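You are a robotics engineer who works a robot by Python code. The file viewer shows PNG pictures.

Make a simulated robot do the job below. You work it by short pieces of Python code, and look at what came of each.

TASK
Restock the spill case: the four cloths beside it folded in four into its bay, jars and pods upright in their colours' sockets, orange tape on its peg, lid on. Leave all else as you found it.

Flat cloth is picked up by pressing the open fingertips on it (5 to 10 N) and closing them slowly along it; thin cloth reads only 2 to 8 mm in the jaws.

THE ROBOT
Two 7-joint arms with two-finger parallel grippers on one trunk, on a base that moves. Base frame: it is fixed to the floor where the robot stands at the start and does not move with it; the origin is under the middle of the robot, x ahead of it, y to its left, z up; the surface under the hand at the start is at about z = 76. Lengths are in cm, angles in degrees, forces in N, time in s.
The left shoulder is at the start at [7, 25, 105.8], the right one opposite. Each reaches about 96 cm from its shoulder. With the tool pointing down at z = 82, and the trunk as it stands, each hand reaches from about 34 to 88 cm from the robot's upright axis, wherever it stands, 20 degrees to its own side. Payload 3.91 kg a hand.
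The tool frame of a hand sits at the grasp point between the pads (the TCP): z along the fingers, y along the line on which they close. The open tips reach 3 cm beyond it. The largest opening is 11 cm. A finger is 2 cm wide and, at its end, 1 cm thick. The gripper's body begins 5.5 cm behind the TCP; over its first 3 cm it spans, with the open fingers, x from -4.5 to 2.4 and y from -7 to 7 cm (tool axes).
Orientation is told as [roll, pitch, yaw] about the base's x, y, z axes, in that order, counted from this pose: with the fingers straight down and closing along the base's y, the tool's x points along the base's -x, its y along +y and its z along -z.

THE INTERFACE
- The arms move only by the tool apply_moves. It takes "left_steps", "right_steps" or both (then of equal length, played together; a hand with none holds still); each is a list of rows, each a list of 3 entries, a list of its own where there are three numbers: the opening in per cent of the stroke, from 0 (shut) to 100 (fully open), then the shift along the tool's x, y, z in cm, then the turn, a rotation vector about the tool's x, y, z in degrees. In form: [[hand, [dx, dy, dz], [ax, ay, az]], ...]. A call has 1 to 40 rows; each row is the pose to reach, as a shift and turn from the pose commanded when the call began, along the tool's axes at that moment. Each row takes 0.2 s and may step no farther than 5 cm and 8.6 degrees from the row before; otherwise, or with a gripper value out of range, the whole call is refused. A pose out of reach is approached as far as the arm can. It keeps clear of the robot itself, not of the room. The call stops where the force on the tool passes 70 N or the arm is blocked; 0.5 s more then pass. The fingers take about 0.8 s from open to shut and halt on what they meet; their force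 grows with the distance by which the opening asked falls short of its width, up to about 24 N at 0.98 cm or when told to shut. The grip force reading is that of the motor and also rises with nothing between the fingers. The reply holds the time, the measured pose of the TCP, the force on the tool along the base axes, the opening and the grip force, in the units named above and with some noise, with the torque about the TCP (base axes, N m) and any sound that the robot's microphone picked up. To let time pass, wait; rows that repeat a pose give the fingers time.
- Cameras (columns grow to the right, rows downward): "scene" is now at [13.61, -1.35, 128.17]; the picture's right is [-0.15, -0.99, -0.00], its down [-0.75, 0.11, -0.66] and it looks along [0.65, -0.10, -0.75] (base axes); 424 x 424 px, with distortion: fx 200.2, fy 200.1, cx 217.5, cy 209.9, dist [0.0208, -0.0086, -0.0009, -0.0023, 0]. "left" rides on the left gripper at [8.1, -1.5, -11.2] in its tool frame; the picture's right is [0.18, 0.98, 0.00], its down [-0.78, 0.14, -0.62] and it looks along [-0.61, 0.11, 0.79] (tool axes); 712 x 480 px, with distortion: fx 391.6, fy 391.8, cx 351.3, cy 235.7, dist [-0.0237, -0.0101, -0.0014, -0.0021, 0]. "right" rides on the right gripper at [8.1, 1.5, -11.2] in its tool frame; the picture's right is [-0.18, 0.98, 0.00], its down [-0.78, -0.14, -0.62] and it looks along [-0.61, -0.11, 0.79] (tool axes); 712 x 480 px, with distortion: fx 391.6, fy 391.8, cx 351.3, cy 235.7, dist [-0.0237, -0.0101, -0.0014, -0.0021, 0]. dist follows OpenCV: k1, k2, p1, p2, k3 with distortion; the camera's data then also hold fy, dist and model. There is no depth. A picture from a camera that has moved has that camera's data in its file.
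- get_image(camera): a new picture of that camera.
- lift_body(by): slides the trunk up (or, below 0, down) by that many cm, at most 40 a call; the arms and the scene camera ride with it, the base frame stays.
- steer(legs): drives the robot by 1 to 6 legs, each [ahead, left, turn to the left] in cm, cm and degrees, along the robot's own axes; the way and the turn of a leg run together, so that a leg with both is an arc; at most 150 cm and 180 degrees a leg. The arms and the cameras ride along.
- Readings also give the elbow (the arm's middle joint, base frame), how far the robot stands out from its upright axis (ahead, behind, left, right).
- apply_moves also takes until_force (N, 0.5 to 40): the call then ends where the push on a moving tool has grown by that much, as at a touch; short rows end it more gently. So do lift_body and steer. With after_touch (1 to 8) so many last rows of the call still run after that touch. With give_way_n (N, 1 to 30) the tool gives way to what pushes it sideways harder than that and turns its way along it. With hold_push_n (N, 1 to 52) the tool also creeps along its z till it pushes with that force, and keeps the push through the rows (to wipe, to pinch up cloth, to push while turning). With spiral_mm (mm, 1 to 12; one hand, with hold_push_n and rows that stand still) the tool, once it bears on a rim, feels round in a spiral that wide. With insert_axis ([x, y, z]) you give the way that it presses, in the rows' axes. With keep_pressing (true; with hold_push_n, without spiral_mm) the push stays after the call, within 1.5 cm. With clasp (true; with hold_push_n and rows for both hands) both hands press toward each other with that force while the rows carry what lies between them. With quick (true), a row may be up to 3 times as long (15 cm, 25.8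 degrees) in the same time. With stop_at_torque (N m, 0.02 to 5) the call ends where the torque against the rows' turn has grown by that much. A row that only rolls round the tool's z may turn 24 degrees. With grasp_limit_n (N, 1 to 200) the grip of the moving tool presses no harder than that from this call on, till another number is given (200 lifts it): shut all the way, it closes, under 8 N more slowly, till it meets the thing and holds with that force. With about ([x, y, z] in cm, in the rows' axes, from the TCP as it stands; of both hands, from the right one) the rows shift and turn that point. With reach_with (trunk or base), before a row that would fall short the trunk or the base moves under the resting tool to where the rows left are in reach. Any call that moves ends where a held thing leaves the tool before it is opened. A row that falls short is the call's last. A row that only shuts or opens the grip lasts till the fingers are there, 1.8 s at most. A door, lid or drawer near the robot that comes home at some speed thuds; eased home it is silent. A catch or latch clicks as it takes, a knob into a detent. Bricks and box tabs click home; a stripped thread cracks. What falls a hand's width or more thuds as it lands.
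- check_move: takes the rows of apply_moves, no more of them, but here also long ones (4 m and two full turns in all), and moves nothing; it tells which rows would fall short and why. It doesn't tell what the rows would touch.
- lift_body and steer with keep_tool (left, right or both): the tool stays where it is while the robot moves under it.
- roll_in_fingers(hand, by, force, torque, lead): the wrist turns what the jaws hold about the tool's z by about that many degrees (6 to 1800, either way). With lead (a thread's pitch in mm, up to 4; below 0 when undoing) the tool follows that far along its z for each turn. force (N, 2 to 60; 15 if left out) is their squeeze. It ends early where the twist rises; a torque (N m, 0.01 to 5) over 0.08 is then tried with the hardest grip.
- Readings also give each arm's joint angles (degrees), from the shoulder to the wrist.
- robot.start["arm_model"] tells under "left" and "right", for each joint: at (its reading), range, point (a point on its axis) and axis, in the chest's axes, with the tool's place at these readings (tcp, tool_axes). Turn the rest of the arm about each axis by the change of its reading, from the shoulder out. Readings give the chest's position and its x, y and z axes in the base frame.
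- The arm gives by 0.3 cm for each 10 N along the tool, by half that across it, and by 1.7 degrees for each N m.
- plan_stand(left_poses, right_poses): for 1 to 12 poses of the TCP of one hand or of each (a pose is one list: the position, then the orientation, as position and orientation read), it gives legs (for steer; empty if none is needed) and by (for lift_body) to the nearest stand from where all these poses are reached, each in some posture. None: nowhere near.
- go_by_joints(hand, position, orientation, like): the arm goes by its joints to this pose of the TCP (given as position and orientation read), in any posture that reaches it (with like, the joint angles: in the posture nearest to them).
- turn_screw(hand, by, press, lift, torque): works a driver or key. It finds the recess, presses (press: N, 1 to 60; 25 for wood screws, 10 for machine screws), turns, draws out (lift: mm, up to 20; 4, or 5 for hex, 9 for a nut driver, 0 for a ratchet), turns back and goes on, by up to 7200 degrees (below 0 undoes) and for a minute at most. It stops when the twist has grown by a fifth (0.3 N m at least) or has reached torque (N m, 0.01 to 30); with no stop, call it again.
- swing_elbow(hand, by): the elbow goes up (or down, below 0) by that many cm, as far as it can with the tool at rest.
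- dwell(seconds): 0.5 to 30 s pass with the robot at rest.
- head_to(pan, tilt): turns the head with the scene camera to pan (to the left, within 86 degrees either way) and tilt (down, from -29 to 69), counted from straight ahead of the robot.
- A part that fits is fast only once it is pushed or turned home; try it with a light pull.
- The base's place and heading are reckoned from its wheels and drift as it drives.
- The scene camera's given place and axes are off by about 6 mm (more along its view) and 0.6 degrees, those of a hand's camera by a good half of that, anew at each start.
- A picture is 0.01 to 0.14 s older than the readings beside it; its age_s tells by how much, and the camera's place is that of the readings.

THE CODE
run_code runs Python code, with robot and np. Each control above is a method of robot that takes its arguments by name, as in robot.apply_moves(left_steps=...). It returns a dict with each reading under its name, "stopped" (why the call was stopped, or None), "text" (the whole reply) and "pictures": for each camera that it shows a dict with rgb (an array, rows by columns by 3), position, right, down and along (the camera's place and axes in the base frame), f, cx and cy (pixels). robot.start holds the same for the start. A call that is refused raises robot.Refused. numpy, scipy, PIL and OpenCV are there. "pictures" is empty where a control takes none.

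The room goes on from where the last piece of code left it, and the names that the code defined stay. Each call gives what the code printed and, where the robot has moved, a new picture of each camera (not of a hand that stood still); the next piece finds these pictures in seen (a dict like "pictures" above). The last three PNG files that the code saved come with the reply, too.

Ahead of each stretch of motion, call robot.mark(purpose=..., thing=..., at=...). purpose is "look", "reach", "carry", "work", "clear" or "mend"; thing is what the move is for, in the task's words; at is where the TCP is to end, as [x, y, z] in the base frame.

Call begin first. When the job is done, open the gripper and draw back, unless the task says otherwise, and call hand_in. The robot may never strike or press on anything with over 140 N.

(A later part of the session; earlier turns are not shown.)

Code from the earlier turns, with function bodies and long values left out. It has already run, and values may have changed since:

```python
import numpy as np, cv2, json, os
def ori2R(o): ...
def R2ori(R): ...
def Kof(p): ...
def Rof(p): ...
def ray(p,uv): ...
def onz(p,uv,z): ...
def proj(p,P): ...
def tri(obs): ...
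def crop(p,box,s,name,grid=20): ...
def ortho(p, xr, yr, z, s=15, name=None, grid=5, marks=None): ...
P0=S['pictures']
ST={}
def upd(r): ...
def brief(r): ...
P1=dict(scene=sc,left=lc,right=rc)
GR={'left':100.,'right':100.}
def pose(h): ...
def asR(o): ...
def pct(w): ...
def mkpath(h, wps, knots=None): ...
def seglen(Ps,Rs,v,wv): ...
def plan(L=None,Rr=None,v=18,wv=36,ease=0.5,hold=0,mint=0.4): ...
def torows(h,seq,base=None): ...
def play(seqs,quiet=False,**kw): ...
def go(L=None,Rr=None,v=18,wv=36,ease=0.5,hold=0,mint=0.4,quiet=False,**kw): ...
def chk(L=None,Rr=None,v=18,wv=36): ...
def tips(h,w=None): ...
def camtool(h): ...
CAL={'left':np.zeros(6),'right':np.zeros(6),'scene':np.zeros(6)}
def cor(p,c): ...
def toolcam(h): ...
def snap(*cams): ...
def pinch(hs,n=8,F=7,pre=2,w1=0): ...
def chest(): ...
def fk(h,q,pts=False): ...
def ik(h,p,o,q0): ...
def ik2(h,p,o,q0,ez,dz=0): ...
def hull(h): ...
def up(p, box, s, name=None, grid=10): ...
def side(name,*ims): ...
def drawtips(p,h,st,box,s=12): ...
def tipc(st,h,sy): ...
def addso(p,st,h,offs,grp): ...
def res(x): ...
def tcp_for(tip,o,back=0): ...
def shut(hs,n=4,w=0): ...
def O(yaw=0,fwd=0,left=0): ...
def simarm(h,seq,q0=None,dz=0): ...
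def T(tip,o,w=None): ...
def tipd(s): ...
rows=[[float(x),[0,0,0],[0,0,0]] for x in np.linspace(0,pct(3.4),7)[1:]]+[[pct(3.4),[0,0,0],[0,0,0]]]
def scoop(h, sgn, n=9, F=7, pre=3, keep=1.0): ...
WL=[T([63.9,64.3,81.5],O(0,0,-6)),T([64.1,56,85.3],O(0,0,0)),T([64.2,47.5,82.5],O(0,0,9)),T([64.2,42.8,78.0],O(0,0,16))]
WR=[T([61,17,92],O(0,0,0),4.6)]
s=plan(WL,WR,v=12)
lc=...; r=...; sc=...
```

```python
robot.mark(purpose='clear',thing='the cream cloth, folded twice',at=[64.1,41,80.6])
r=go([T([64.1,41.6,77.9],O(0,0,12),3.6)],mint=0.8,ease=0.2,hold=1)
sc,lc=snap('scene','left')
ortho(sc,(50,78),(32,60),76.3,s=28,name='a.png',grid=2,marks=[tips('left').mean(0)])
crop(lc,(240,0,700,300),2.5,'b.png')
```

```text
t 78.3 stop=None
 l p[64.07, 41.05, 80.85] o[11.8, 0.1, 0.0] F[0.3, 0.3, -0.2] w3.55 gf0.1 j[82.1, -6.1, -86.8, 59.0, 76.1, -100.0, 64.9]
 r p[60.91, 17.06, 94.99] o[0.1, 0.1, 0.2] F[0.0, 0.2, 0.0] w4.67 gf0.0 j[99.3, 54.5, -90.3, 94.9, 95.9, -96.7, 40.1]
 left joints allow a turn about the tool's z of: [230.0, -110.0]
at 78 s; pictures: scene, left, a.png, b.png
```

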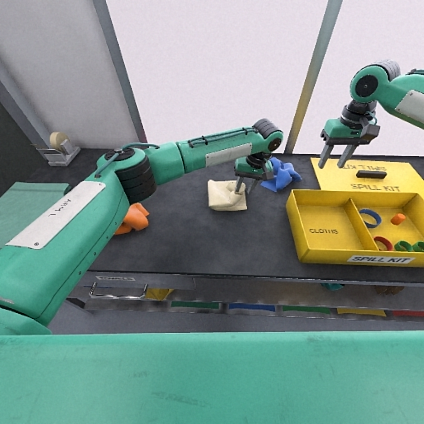

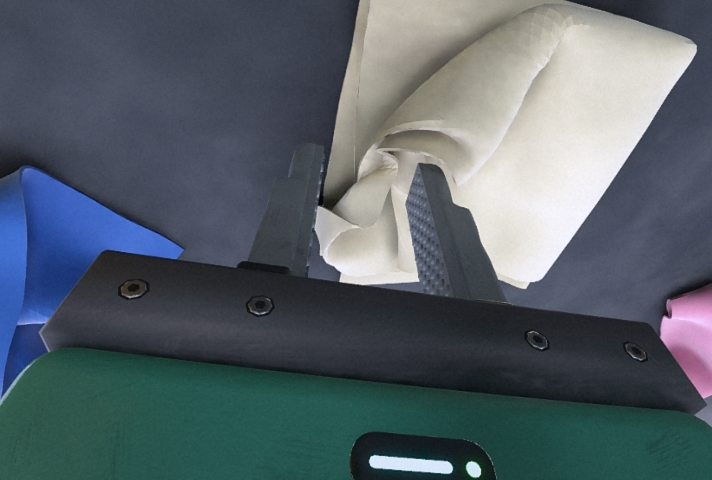

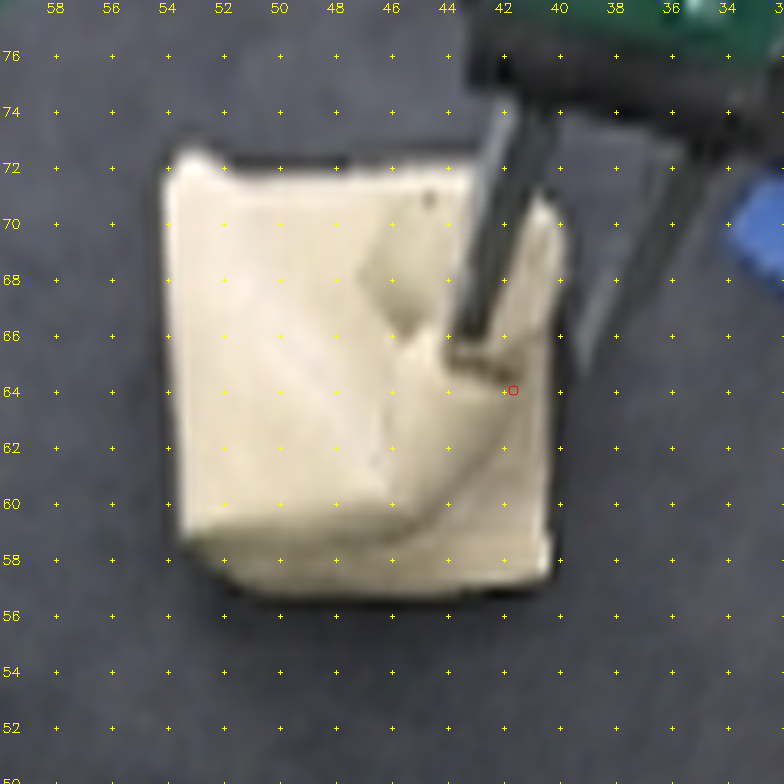

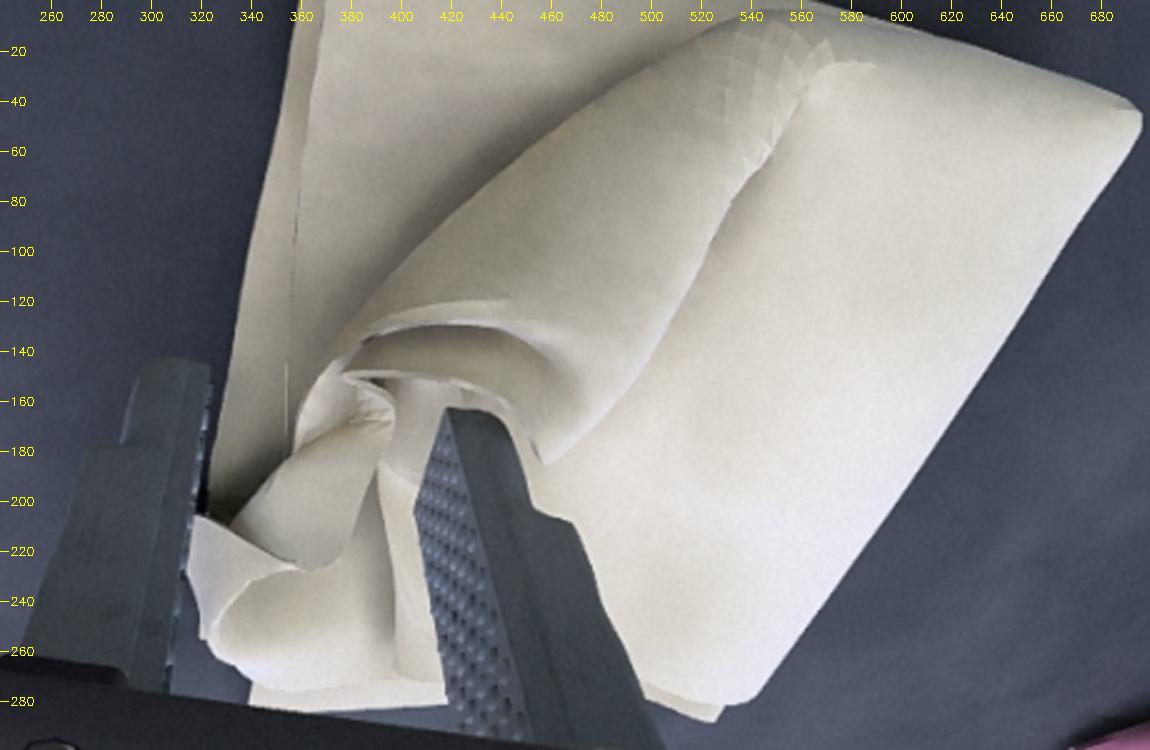

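```python
robot.mark(purpose='work',thing='smooth the curled end of the cream cloth',at=[57.5,36,81])
o=O(0,0,3)
# tip centre = stroking finger - 2.3 in y
WL=[T([63.6,41.3,77.3],O(0,0,8)),T([60.5,39.2,77.3],o),T([57.3,36.4,77.6],o),T([57.5,36.5,81],o),T([62,41,83],O(0,0,0))]
r=go(WL,v=7)
sc,lc=snap('scene','left')
ortho(sc,(50,78),(32,60),76.8,s=28,name='a.png',grid=2,marks=[tips('left').mean(0)])
ortho(lc,(50,78),(32,60),76.8,s=28,name='b.png',grid=2)
```

```text
t 82.0 stop=None
 l p[62.01, 41.0, 85.97] o[0.3, -0.2, 0.0] F[-0.1, 0.1, -0.3] w3.55 gf0.0 j[82.8, 0.8, -80.0, 71.5, 79.5, -97.1, 69.7]
 r p[60.92, 17.03, 94.97] o[0.1, 0.1, 0.2] F[0.1, 0.0, -0.1] w4.67 gf0.0 j[99.3, 54.6, -90.3, 94.9, 95.9, -96.6, 40.1]
 left joints allow a turn about the tool's z of: [240.0, -100.0]
at 82 s; pictures: scene, left, a.png, b.png
```

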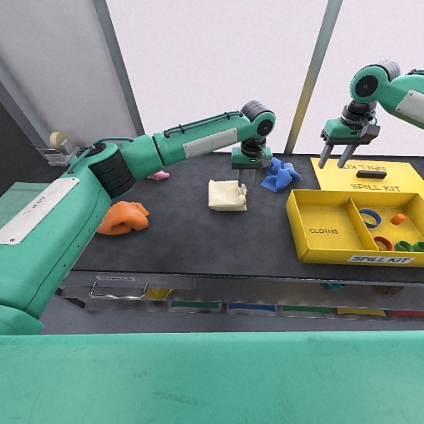

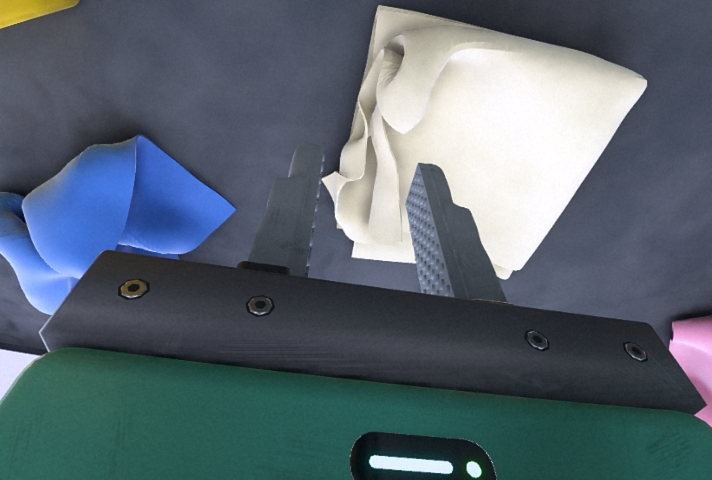

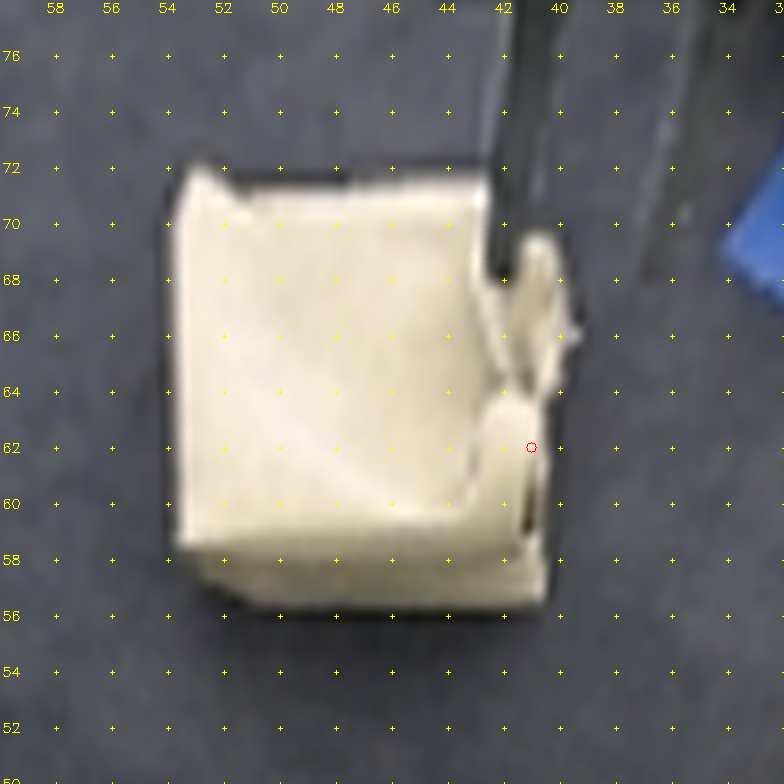

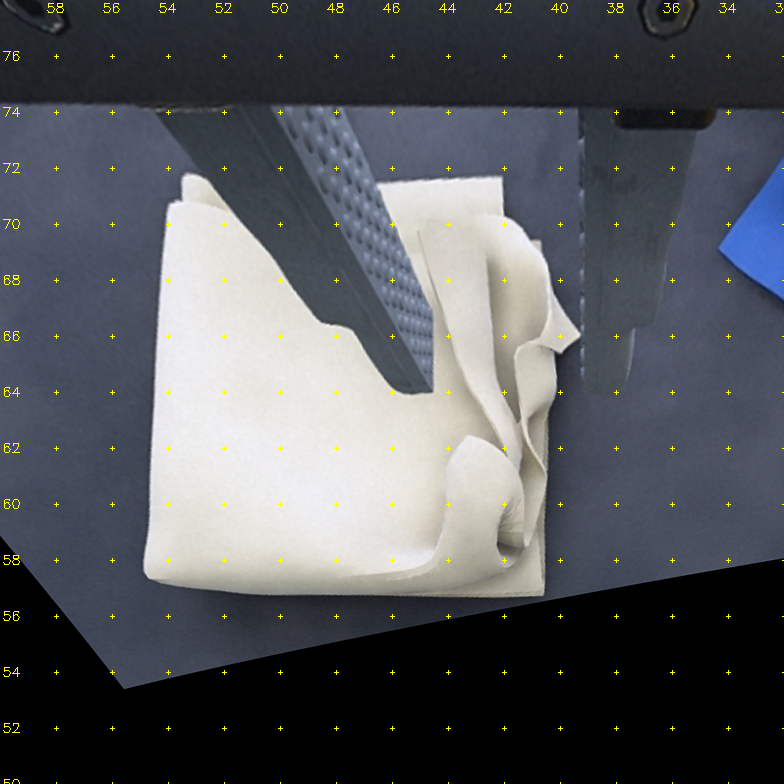

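```python
up(lc,(300,0,520,290),4,'a.png',20)
crop(sc,(200,170,260,220),14,'b.png',10)
rc=snap('right');up(rc,(560,0,712,220),4,'c.png',20)
```

```text
at 82 s; pictures: a.png, b.png, c.png
```

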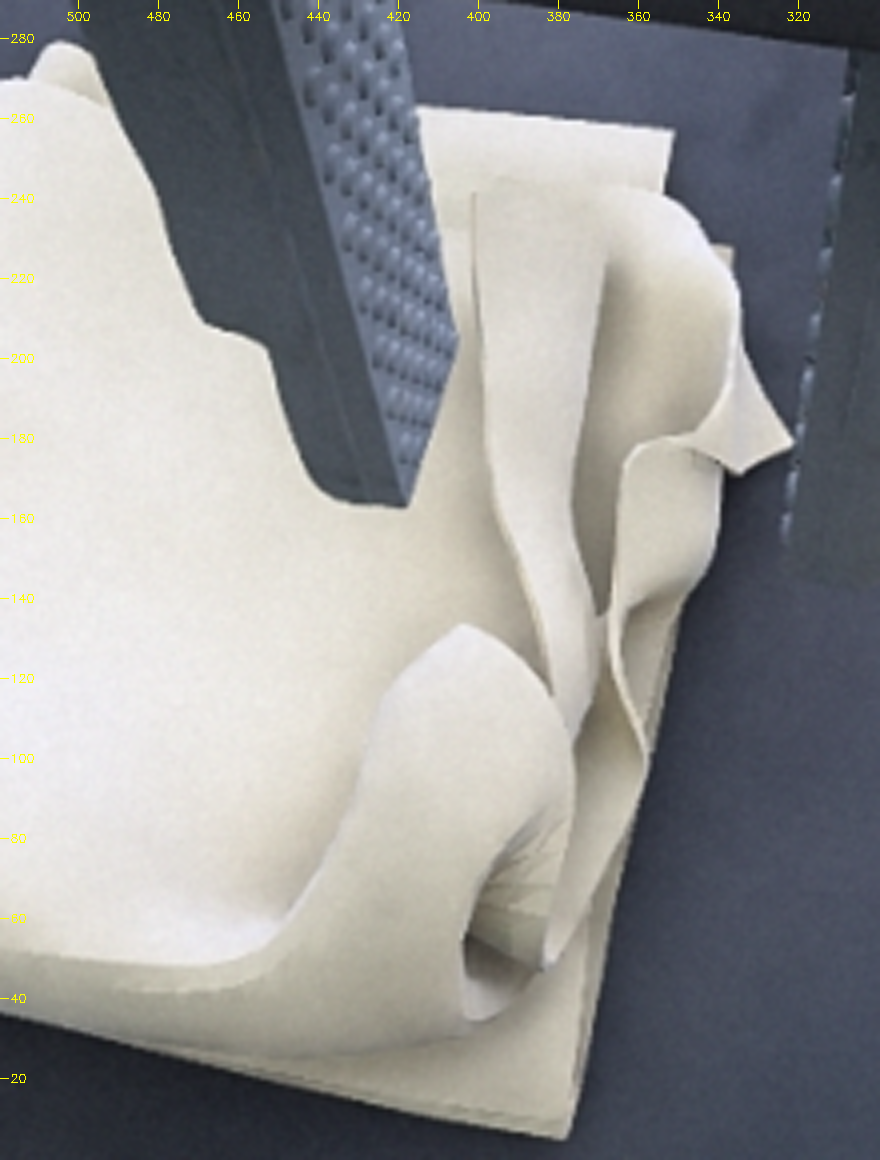

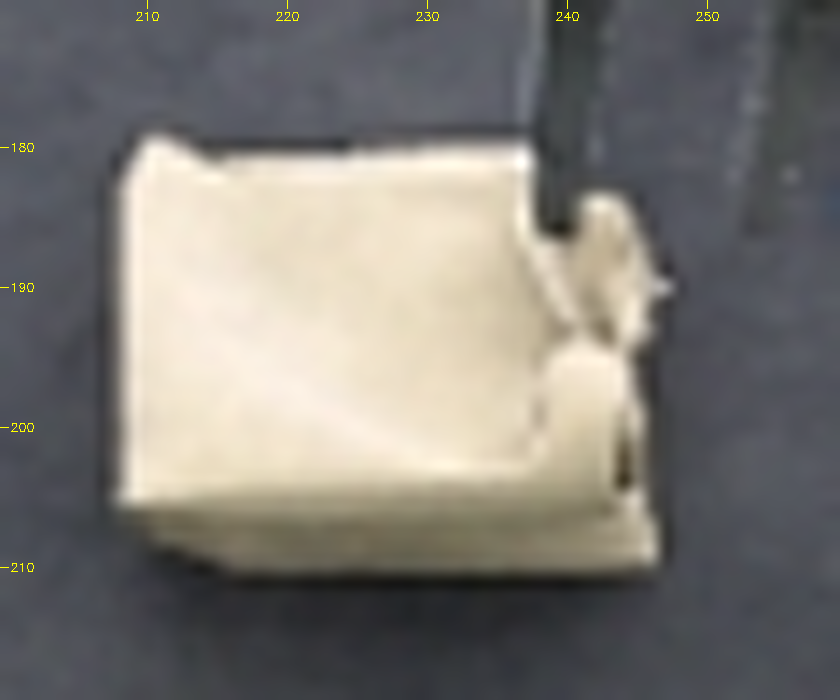

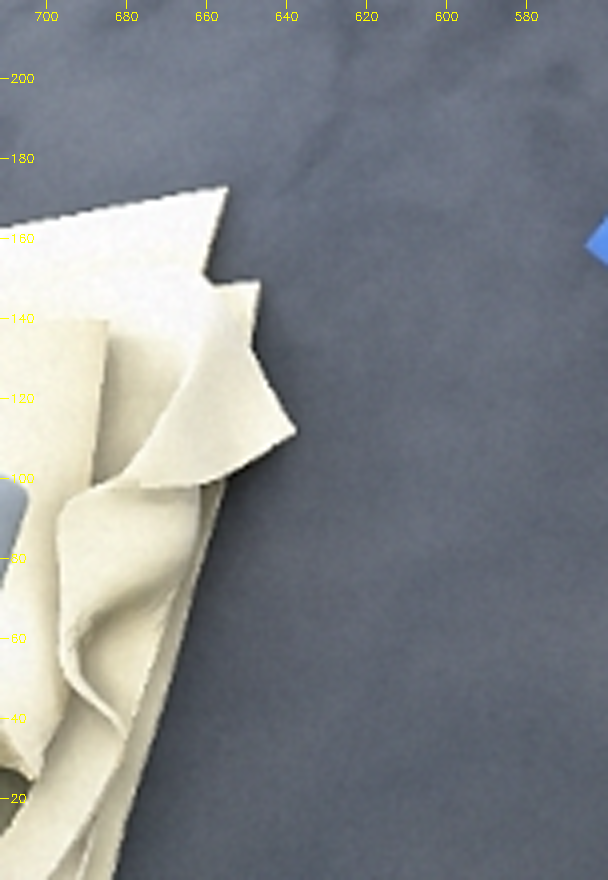

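```python
def iron(h,sgn,w1,n=12,F=5,pre=3):
    # open under pressure; the finger on the tool's sgn*y side stays where it is
    g=GR[h];g1=pct(w1);dw=w1-g*.11
    rows=[[g,[0,0,0],[0,0,0]]]*pre+[[float(g+(g1-g)*s),[0,float(-sgn*dw/2*s),0],[0,0,0]] for s in np.linspace(0,1,n+1)[1:]]
    rows.append(rows[-1]);GR[h]=g1
    r=upd(robot.apply_moves(**{h+'_steps':rows},hold_push_n=F));brief(r);return r
robot.mark(purpose='mend',thing='iron the curled corner of the cream cloth',at=[60,43.5,79.3])
o=O(-45)
r=go([T([63.8,47.2,80.5],o,0.4),T([63.8,47.2,76.8],o,0.4)],v=10,quiet=True)
p1=snap('left')
r=iron('left',+1,10.8)
p2=snap('left')
r=go([T(tips('left').mean(0)+[0,0,3.5],o),T([66,47,82.5],O(12),0.4)],v=12)
sc,lc=snap('scene','left')
side('a.png',p1['rgb'][:300,150:600],p2['rgb'][:300,100:600])
ortho(lc,(50,78),(32,60),76.8,s=28,name='b.png',grid=2)
```

```text
t 88.2 stop=None
 l p[60.23, 43.59, 79.08] o[-0.2, -0.2, -44.9] F[2.8, 1.8, 6.0] w10.75 gf0.1 j[77.5, 5.7, -83.7, 77.9, 76.7, -91.8, 26.7]
 r p[60.91, 17.06, 94.98] o[0.1, 0.1, 0.2] F[0.2, 0.0, -0.2] w4.67 gf0.0 j[99.3, 54.6, -90.4, 94.8, 95.9, -96.6, 40.0]
 left joints allow a turn about the tool's z of: [200.0, -160.0]
t 91.2 stop=None
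 l p[65.94, 46.85, 85.2] o[0.3, 0.2, 11.9] F[0.3, 0.0, -0.5] w0.93 gf0.1 j[80.7, 5.9, -76.7, 69.8, 76.9, -98.3, 74.2]
 r p[60.92, 17.04, 94.97] o[0.1, 0.1, 0.2] F[0.0, -0.1, 0.0] w4.67 gf0.0 j[99.3, 54.6, -90.3, 94.9, 96.0, -96.7, 40.0]
 left joints allow a turn about the tool's z of: [240.0, -100.0]
at 91 s; pictures: scene, left, a.png, b.png
```

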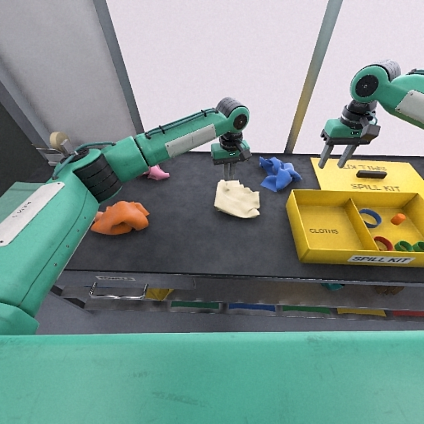

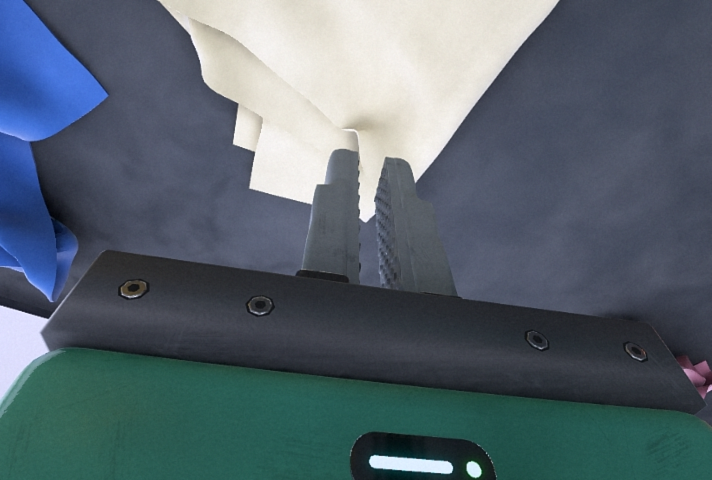

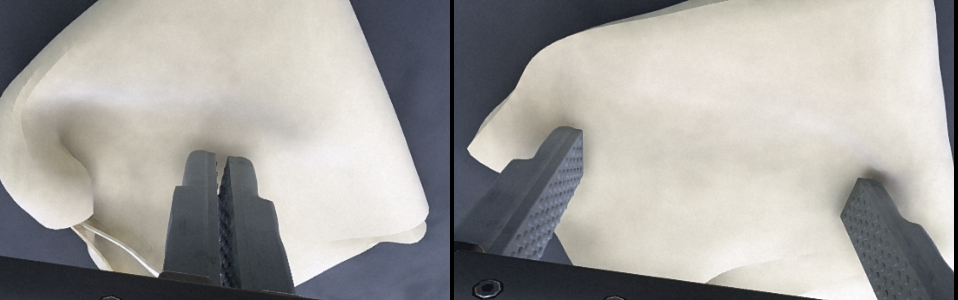

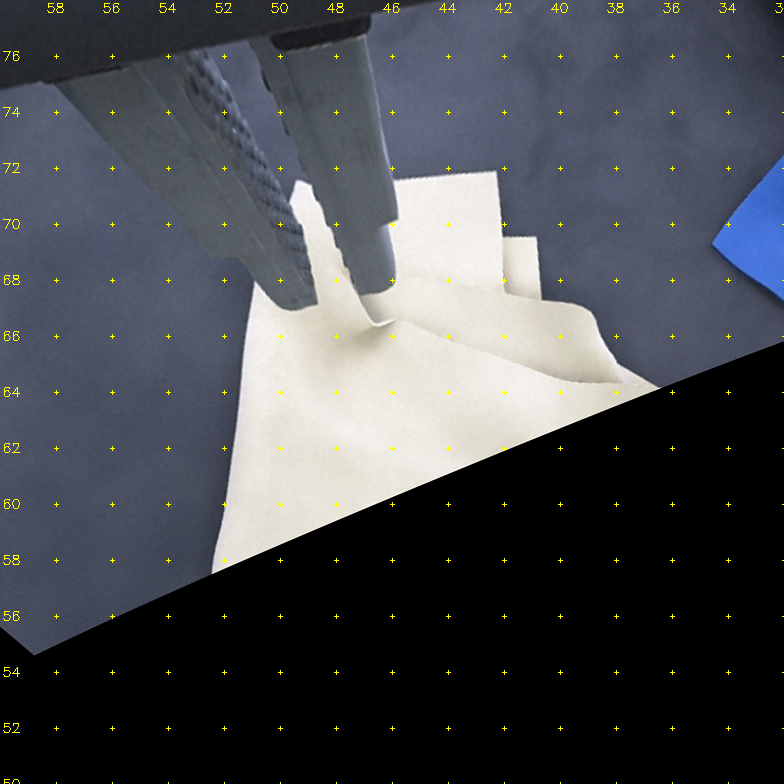

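```python
rc=snap('right')
ortho(sc,(46,78),(28,60),76.4,s=26,name='a.png',grid=2)
ortho(rc,(46,78),(28,60),76.4,s=26,name='b.png',grid=2)
```

```text
at 91 s; pictures: a.png, b.png
```

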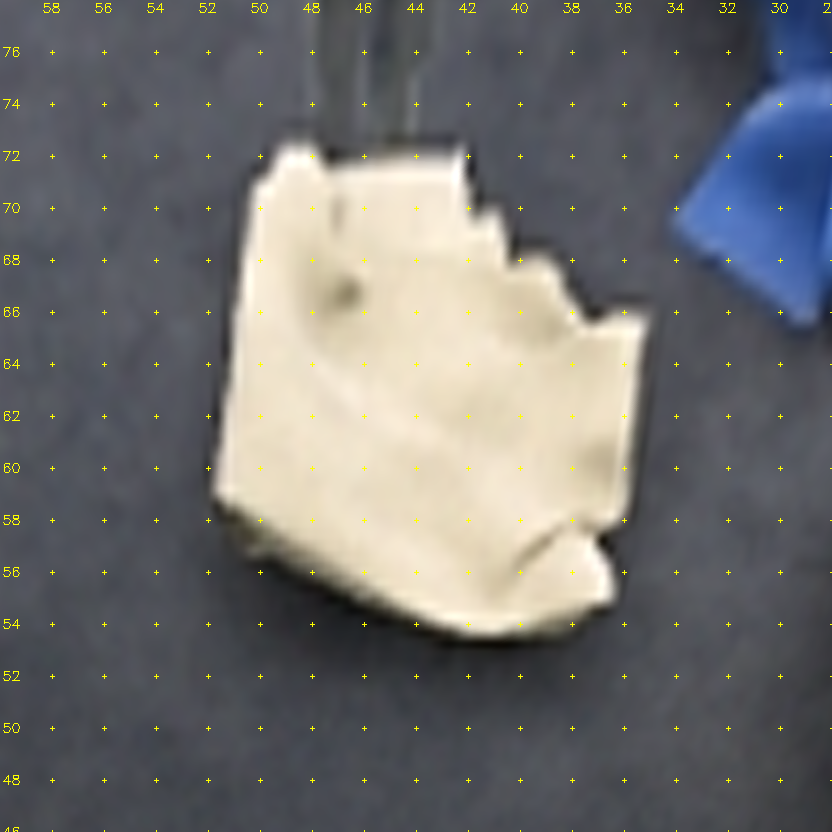

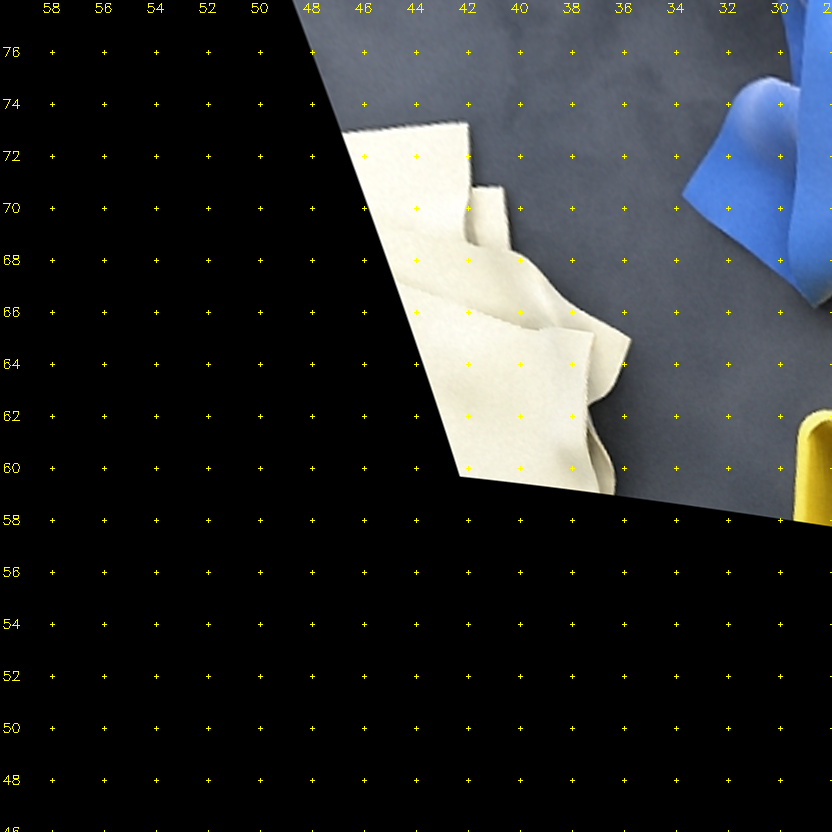

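```python
WL=[T([63,56,87],O(10),4),T([54,76,91],O(0),8)]
WR=[T([60.5,25,90],O(-4),4.6),T([59.8,37.6,81.5],O(-8),4.6)]
s=plan(WL,WR);print(tipd(s));r=chk(WL,WR)
if 'every row' in r['text']:
    robot.mark(purpose='mend',thing='end of the cream cloth',at=[59.8,37.6,79])
    r=go(WL,WR)
    sc,lc,rc=snap('scene','left','right')
    ortho(rc,(48,74),(28,54),76.4,s=32,name='a.png',grid=2,marks=list(tips('right')))
    ortho(lc,(42,68),(68,96),77.5,s=32,name='b.png',grid=2)
    Porange=lc
```

```text
[31.64 31.3  31.   31.11 31.64 32.42 33.47 34.81 36.45 38.28 39.55 39.98]
rows 12 every row is in reach
t 94.6 stop=None
 l p[53.97, 76.08, 94.01] o[0.0, -0.1, 0.1] F[0.2, 0.3, -0.3] w7.90 gf0.1 j[87.1, 51.1, -74.1, 111.1, 92.9, -103.2, 60.5]
 r p[59.96, 37.56, 84.48] o[0.1, 0.0, -8.2] F[-0.1, 0.0, 0.0] w4.67 gf0.1 j[90.8, 34.2, -93.6, 97.5, 90.1, -86.7, 71.1]
 left joints allow a turn about the tool's z of: [230.0, -110.0] | right joints allow a turn about the tool's z of: [100.0, -240.0]
at 95 s; pictures: scene, right, left, a.png, b.png
```

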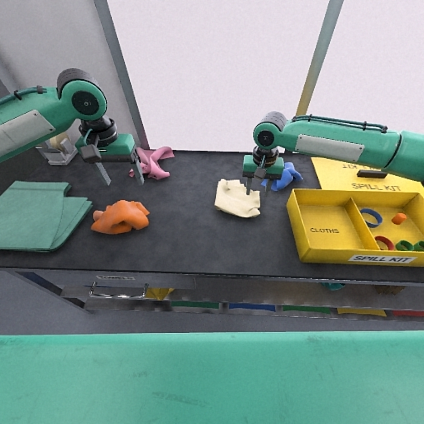

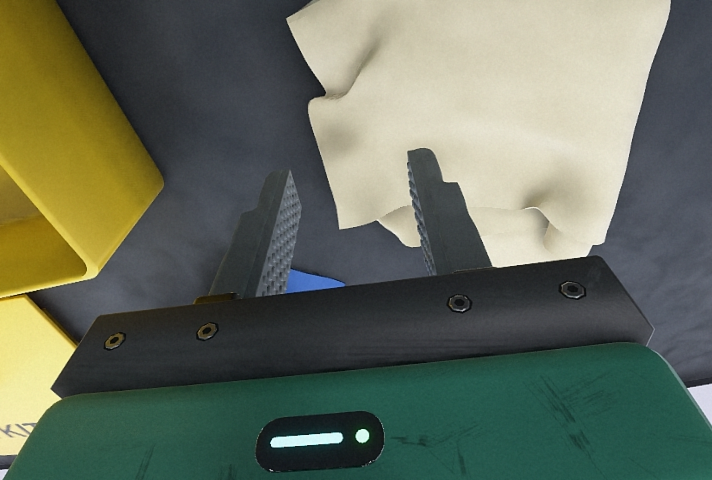

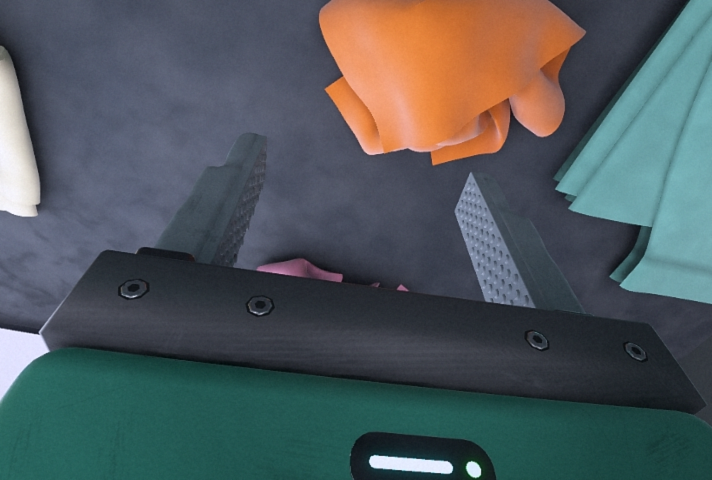

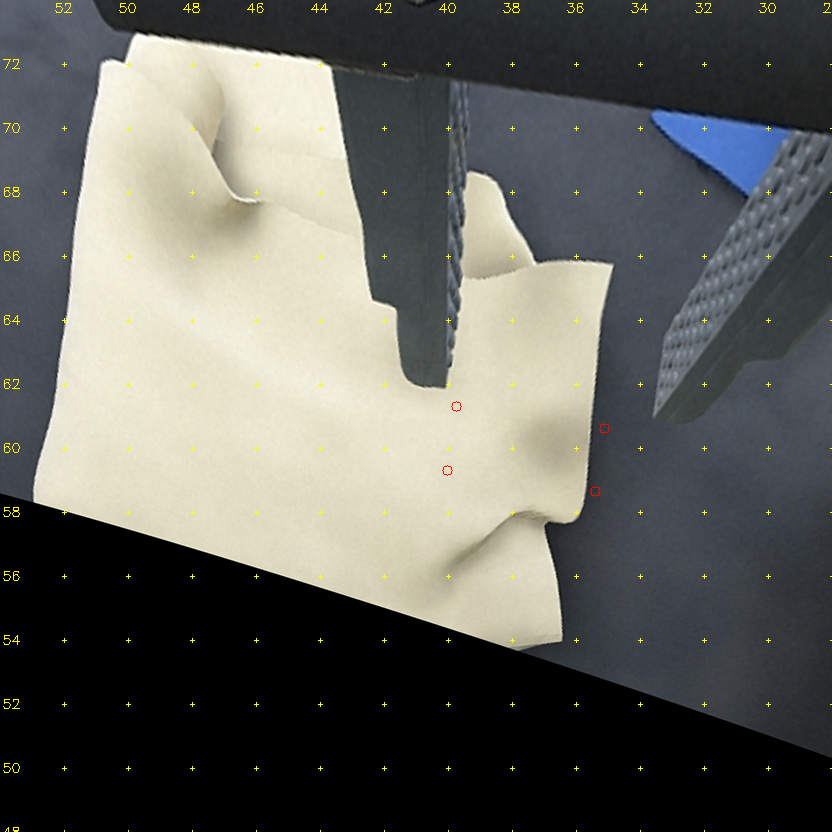

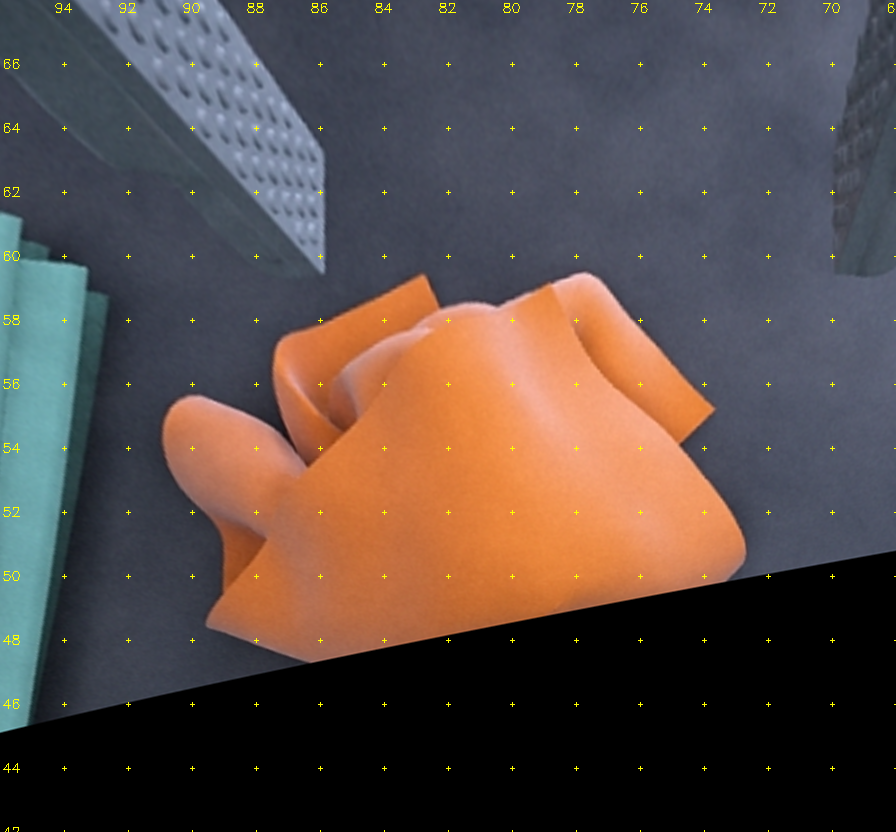

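```python
robot.mark(purpose='mend',thing='pinch the end of the cream cloth',at=[60.5,39.2,79])
r=go(Rr=[T([60.2,37.0,76.4],O(-7,0,2))],v=8,quiet=True)
p1=snap('right')
r=scoop('right',+1)
sc,rc=snap('scene','right')
side('a.png',up(p1,(200,20,500,290),2.5,None,20),up(rc,(200,20,500,290),2.5,None,20))
```

```text
t 99.1 stop=None
 l p[53.98, 75.98, 93.98] o[0.1, -0.2, 0.1] F[0.2, 0.1, 0.1] w7.90 gf0.0 j[86.8, 51.1, -74.3, 111.1, 92.5, -102.9, 60.4]
 r p[60.47, 38.99, 79.42] o[1.8, 0.0, -7.1] F[-1.0, -5.3, 7.4] w0.61 gf5.2 j[86.0, 32.3, -95.0, 95.2, 86.4, -81.4, 69.9]
 right joints allow a turn about the tool's z of: [100.0, -240.0]
at 99 s; pictures: scene, right, a.png
```

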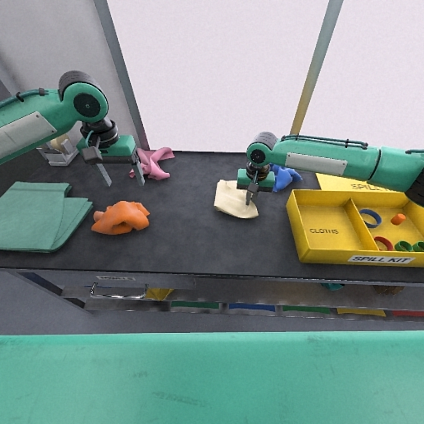

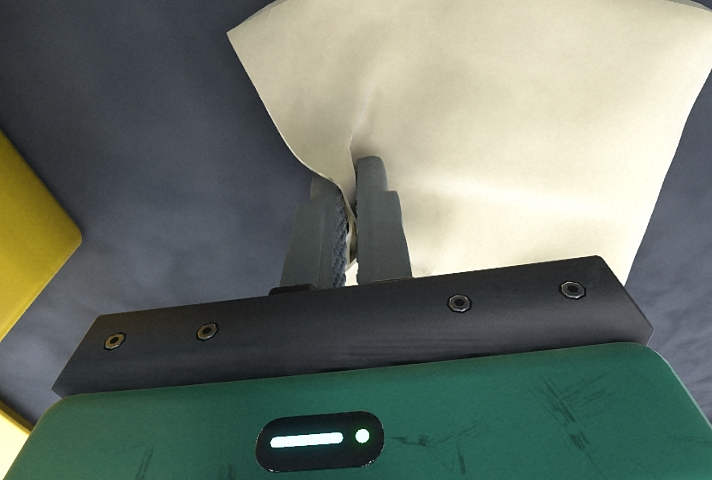

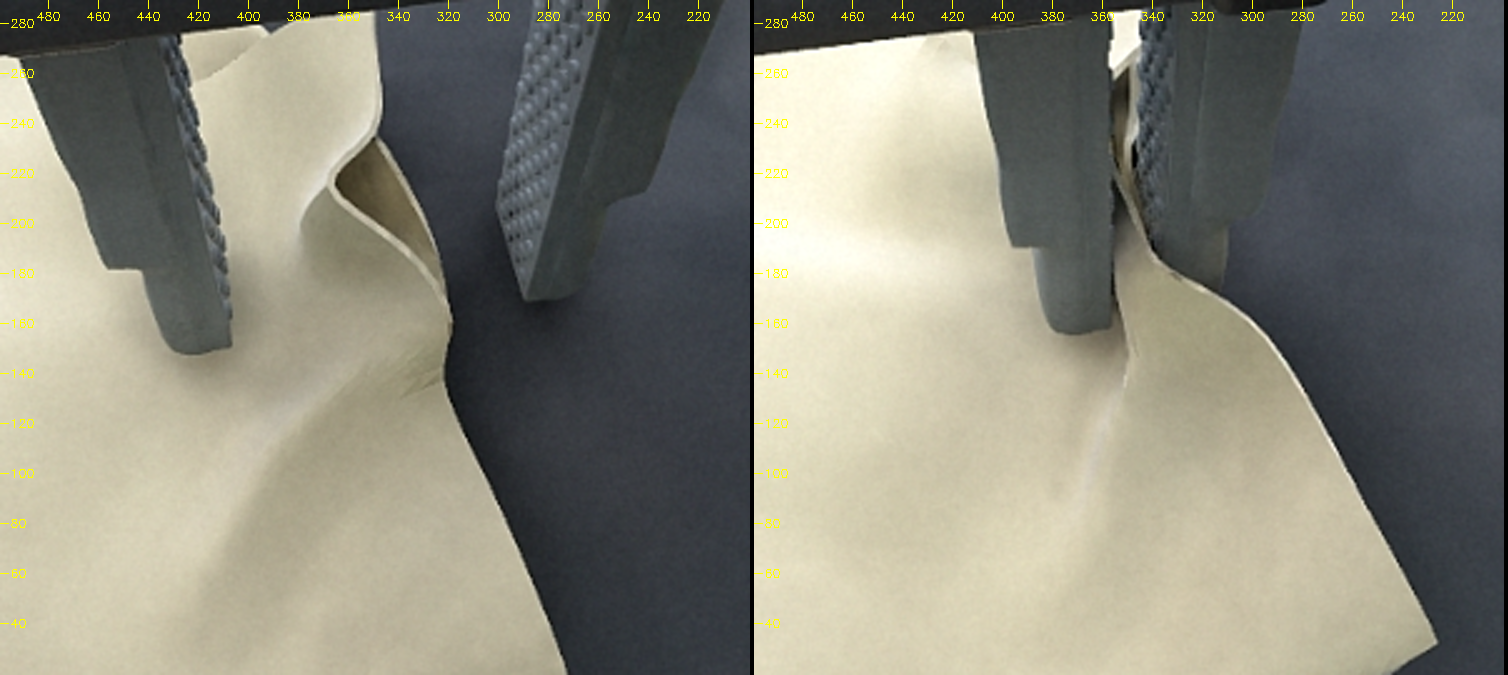

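```python
r=shut(['right'],n=2)
WR=[T([61.3,42,84],O(-5,0,8)),T([61.5,45,94],O(-2,0,20)),T([58,42,107],O(0,0,32))]
s=plan(None,WR,v=14);r=chk(None,WR)
o=simarm('right',s['right']);print(o[-1],min(x[1][2] for x in o))
if 'every row' in r['text'] and ST['right_grip_force']>15:
    robot.mark(purpose='carry',thing='the cream cloth, folded once',at=list(map(float,WR[-1][0])))
    r=go(None,WR,v=14,hold=1)
    sc,lc,rc=snap('scene','left','right');crop(sc,(190,50,310,220),6,'a.png',10)
```

```text
t 99.6 stop=None
 l p[53.97, 75.97, 94.0] o[0.1, -0.2, 0.1] F[0.4, -0.1, -0.1] w7.90 gf0.1 j[86.8, 51.1, -74.3, 111.1, 92.5, -102.9, 60.4]
 r p[60.47, 38.99, 79.42] o[1.8, -0.1, -7.1] F[-0.7, -5.0, 7.2] w0.61 gf5.2 j[86.0, 32.3, -95.0, 95.2, 86.4, -81.4, 69.9]
 right joints allow a turn about the tool's z of: [100.0, -240.0]
rows 12 every row is in reach
(array([ 97.78,  39.34, -70.91,  95.05, 115.12, -85.42,  60.88]), array([ 38.43,   2.58, 110.82]), np.float64(3.1776437161565096e-14)) 103.26809177909139
at 100 s; pictures: scene
```

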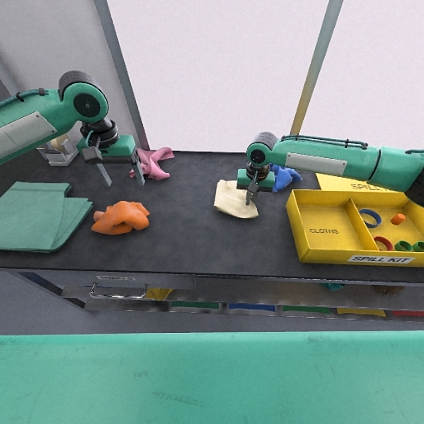

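```python
r=upd(robot.apply_moves(right_steps=[[9,[0,0,-0.1],[0,0,0]],[0,[0,0,-0.1],[0,0,0]],[0,[0,0,-0.1],[0,0,0]]]));brief(r)
rc=snap('right');up(rc,(200,20,500,290),3,'a.png',20)
```

```text
t 100.5 stop=None
 l p[53.98, 76.0, 93.99] o[0.0, -0.2, 0.1] F[0.3, 0.2, -0.2] w7.90 gf0.0 j[86.8, 51.1, -74.3, 111.2, 92.6, -102.9, 60.5]
 r p[60.48, 39.12, 79.41] o[1.7, -0.1, -7.2] F[-0.2, -2.5, 4.6] w0.35 gf24.0 j[86.1, 32.2, -95.0, 95.2, 86.3, -81.5, 70.2]
 right joints allow a turn about the tool's z of: [100.0, -240.0]
at 101 s; pictures: scene, a.png
```

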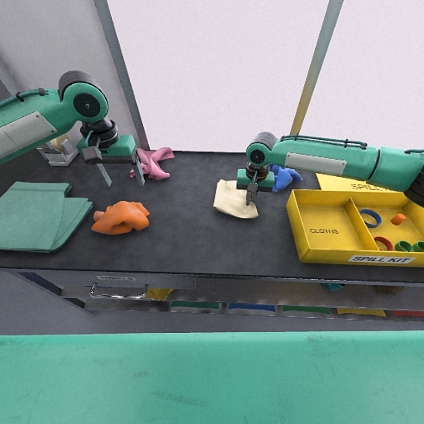

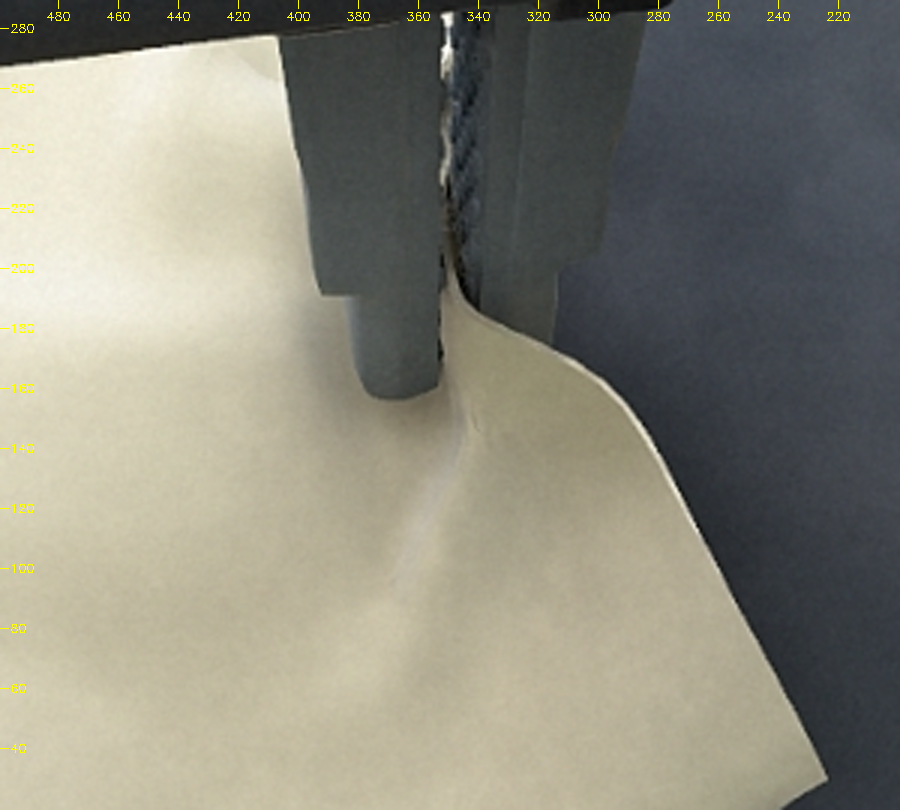

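```python
robot.mark(purpose='carry',thing='the cream cloth, folded once',at=list(map(float,WR[-1][0])))
r=go(None,WR,v=14,hold=1)
sc,lc,rc=snap('scene','left','right');crop(sc,(190,50,310,220),6,'a.png',10)
```

```text
t 103.6 stop=None
 l p[54.0, 76.0, 93.97] o[0.0, -0.1, 0.1] F[0.2, -0.1, -0.3] w7.90 gf0.0 j[86.9, 51.1, -74.2, 111.1, 92.7, -103.0, 60.5]
 r p[58.12, 40.42, 109.44] o[31.9, 0.4, 0.0] F[-0.1, 0.5, -0.3] w0.32 gf23.5 j[97.6, 39.2, -70.0, 95.4, 114.9, -86.1, 61.7]
 right joints allow a turn about the tool's z of: [140.0, -240.0]
at 104 s; pictures: scene, right, a.png
```

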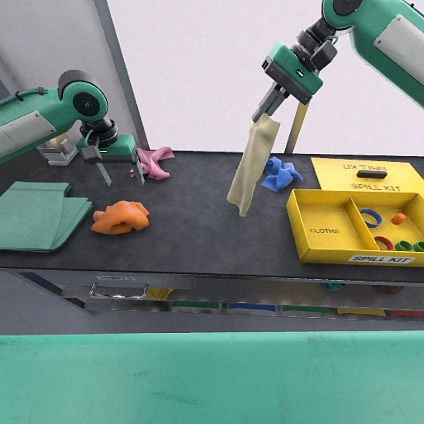

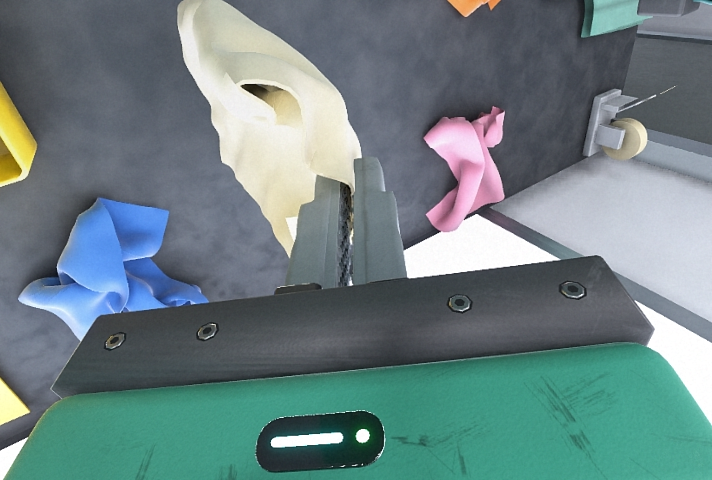

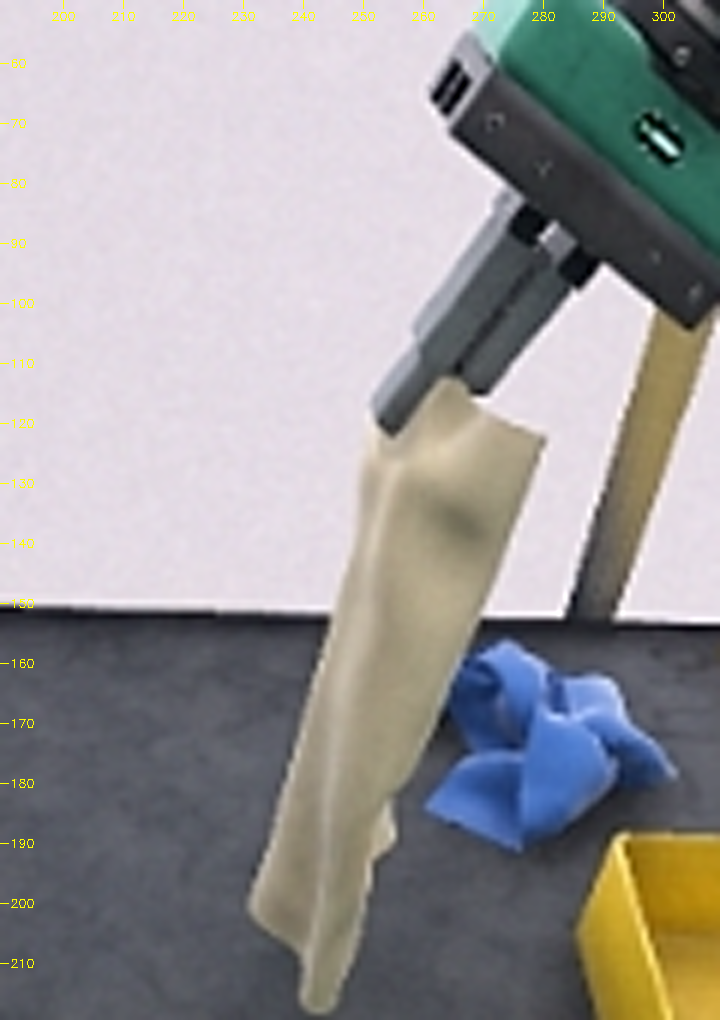

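```python
s0=cor(P0['scene'],CAL['scene']);s1=cor(P1['scene'],CAL['scene'])
crop(s1,(280,180,424,275),10,'a.png',10)
r1=cor(P1['right'],CAL['right'])
for n,a,b in(('nl top',(77,270.7),(307,249.3)),('fl top',(101.7,205.3),(292.7,189.7)),('nl bot',(92.3,284.7),(301,263))):
    print(n,tri([(s0,a),(s1,b)]))
ortho(sc,(30,70),(-15,35),83.3,s=20,name='b.png',grid=2)
```

```text
nl top (array([38.15, 27.8 , 83.36]), [0.17238897293288086, 0.17238897293287853])
fl top (array([58.81, 26.47, 83.95]), [0.06685833254489197, 0.0668583325448825])
nl bot (array([37.47, 27.27, 76.47]), [0.03678850609674502, 0.036788506096746165])
at 104 s; pictures: a.png, b.png
```

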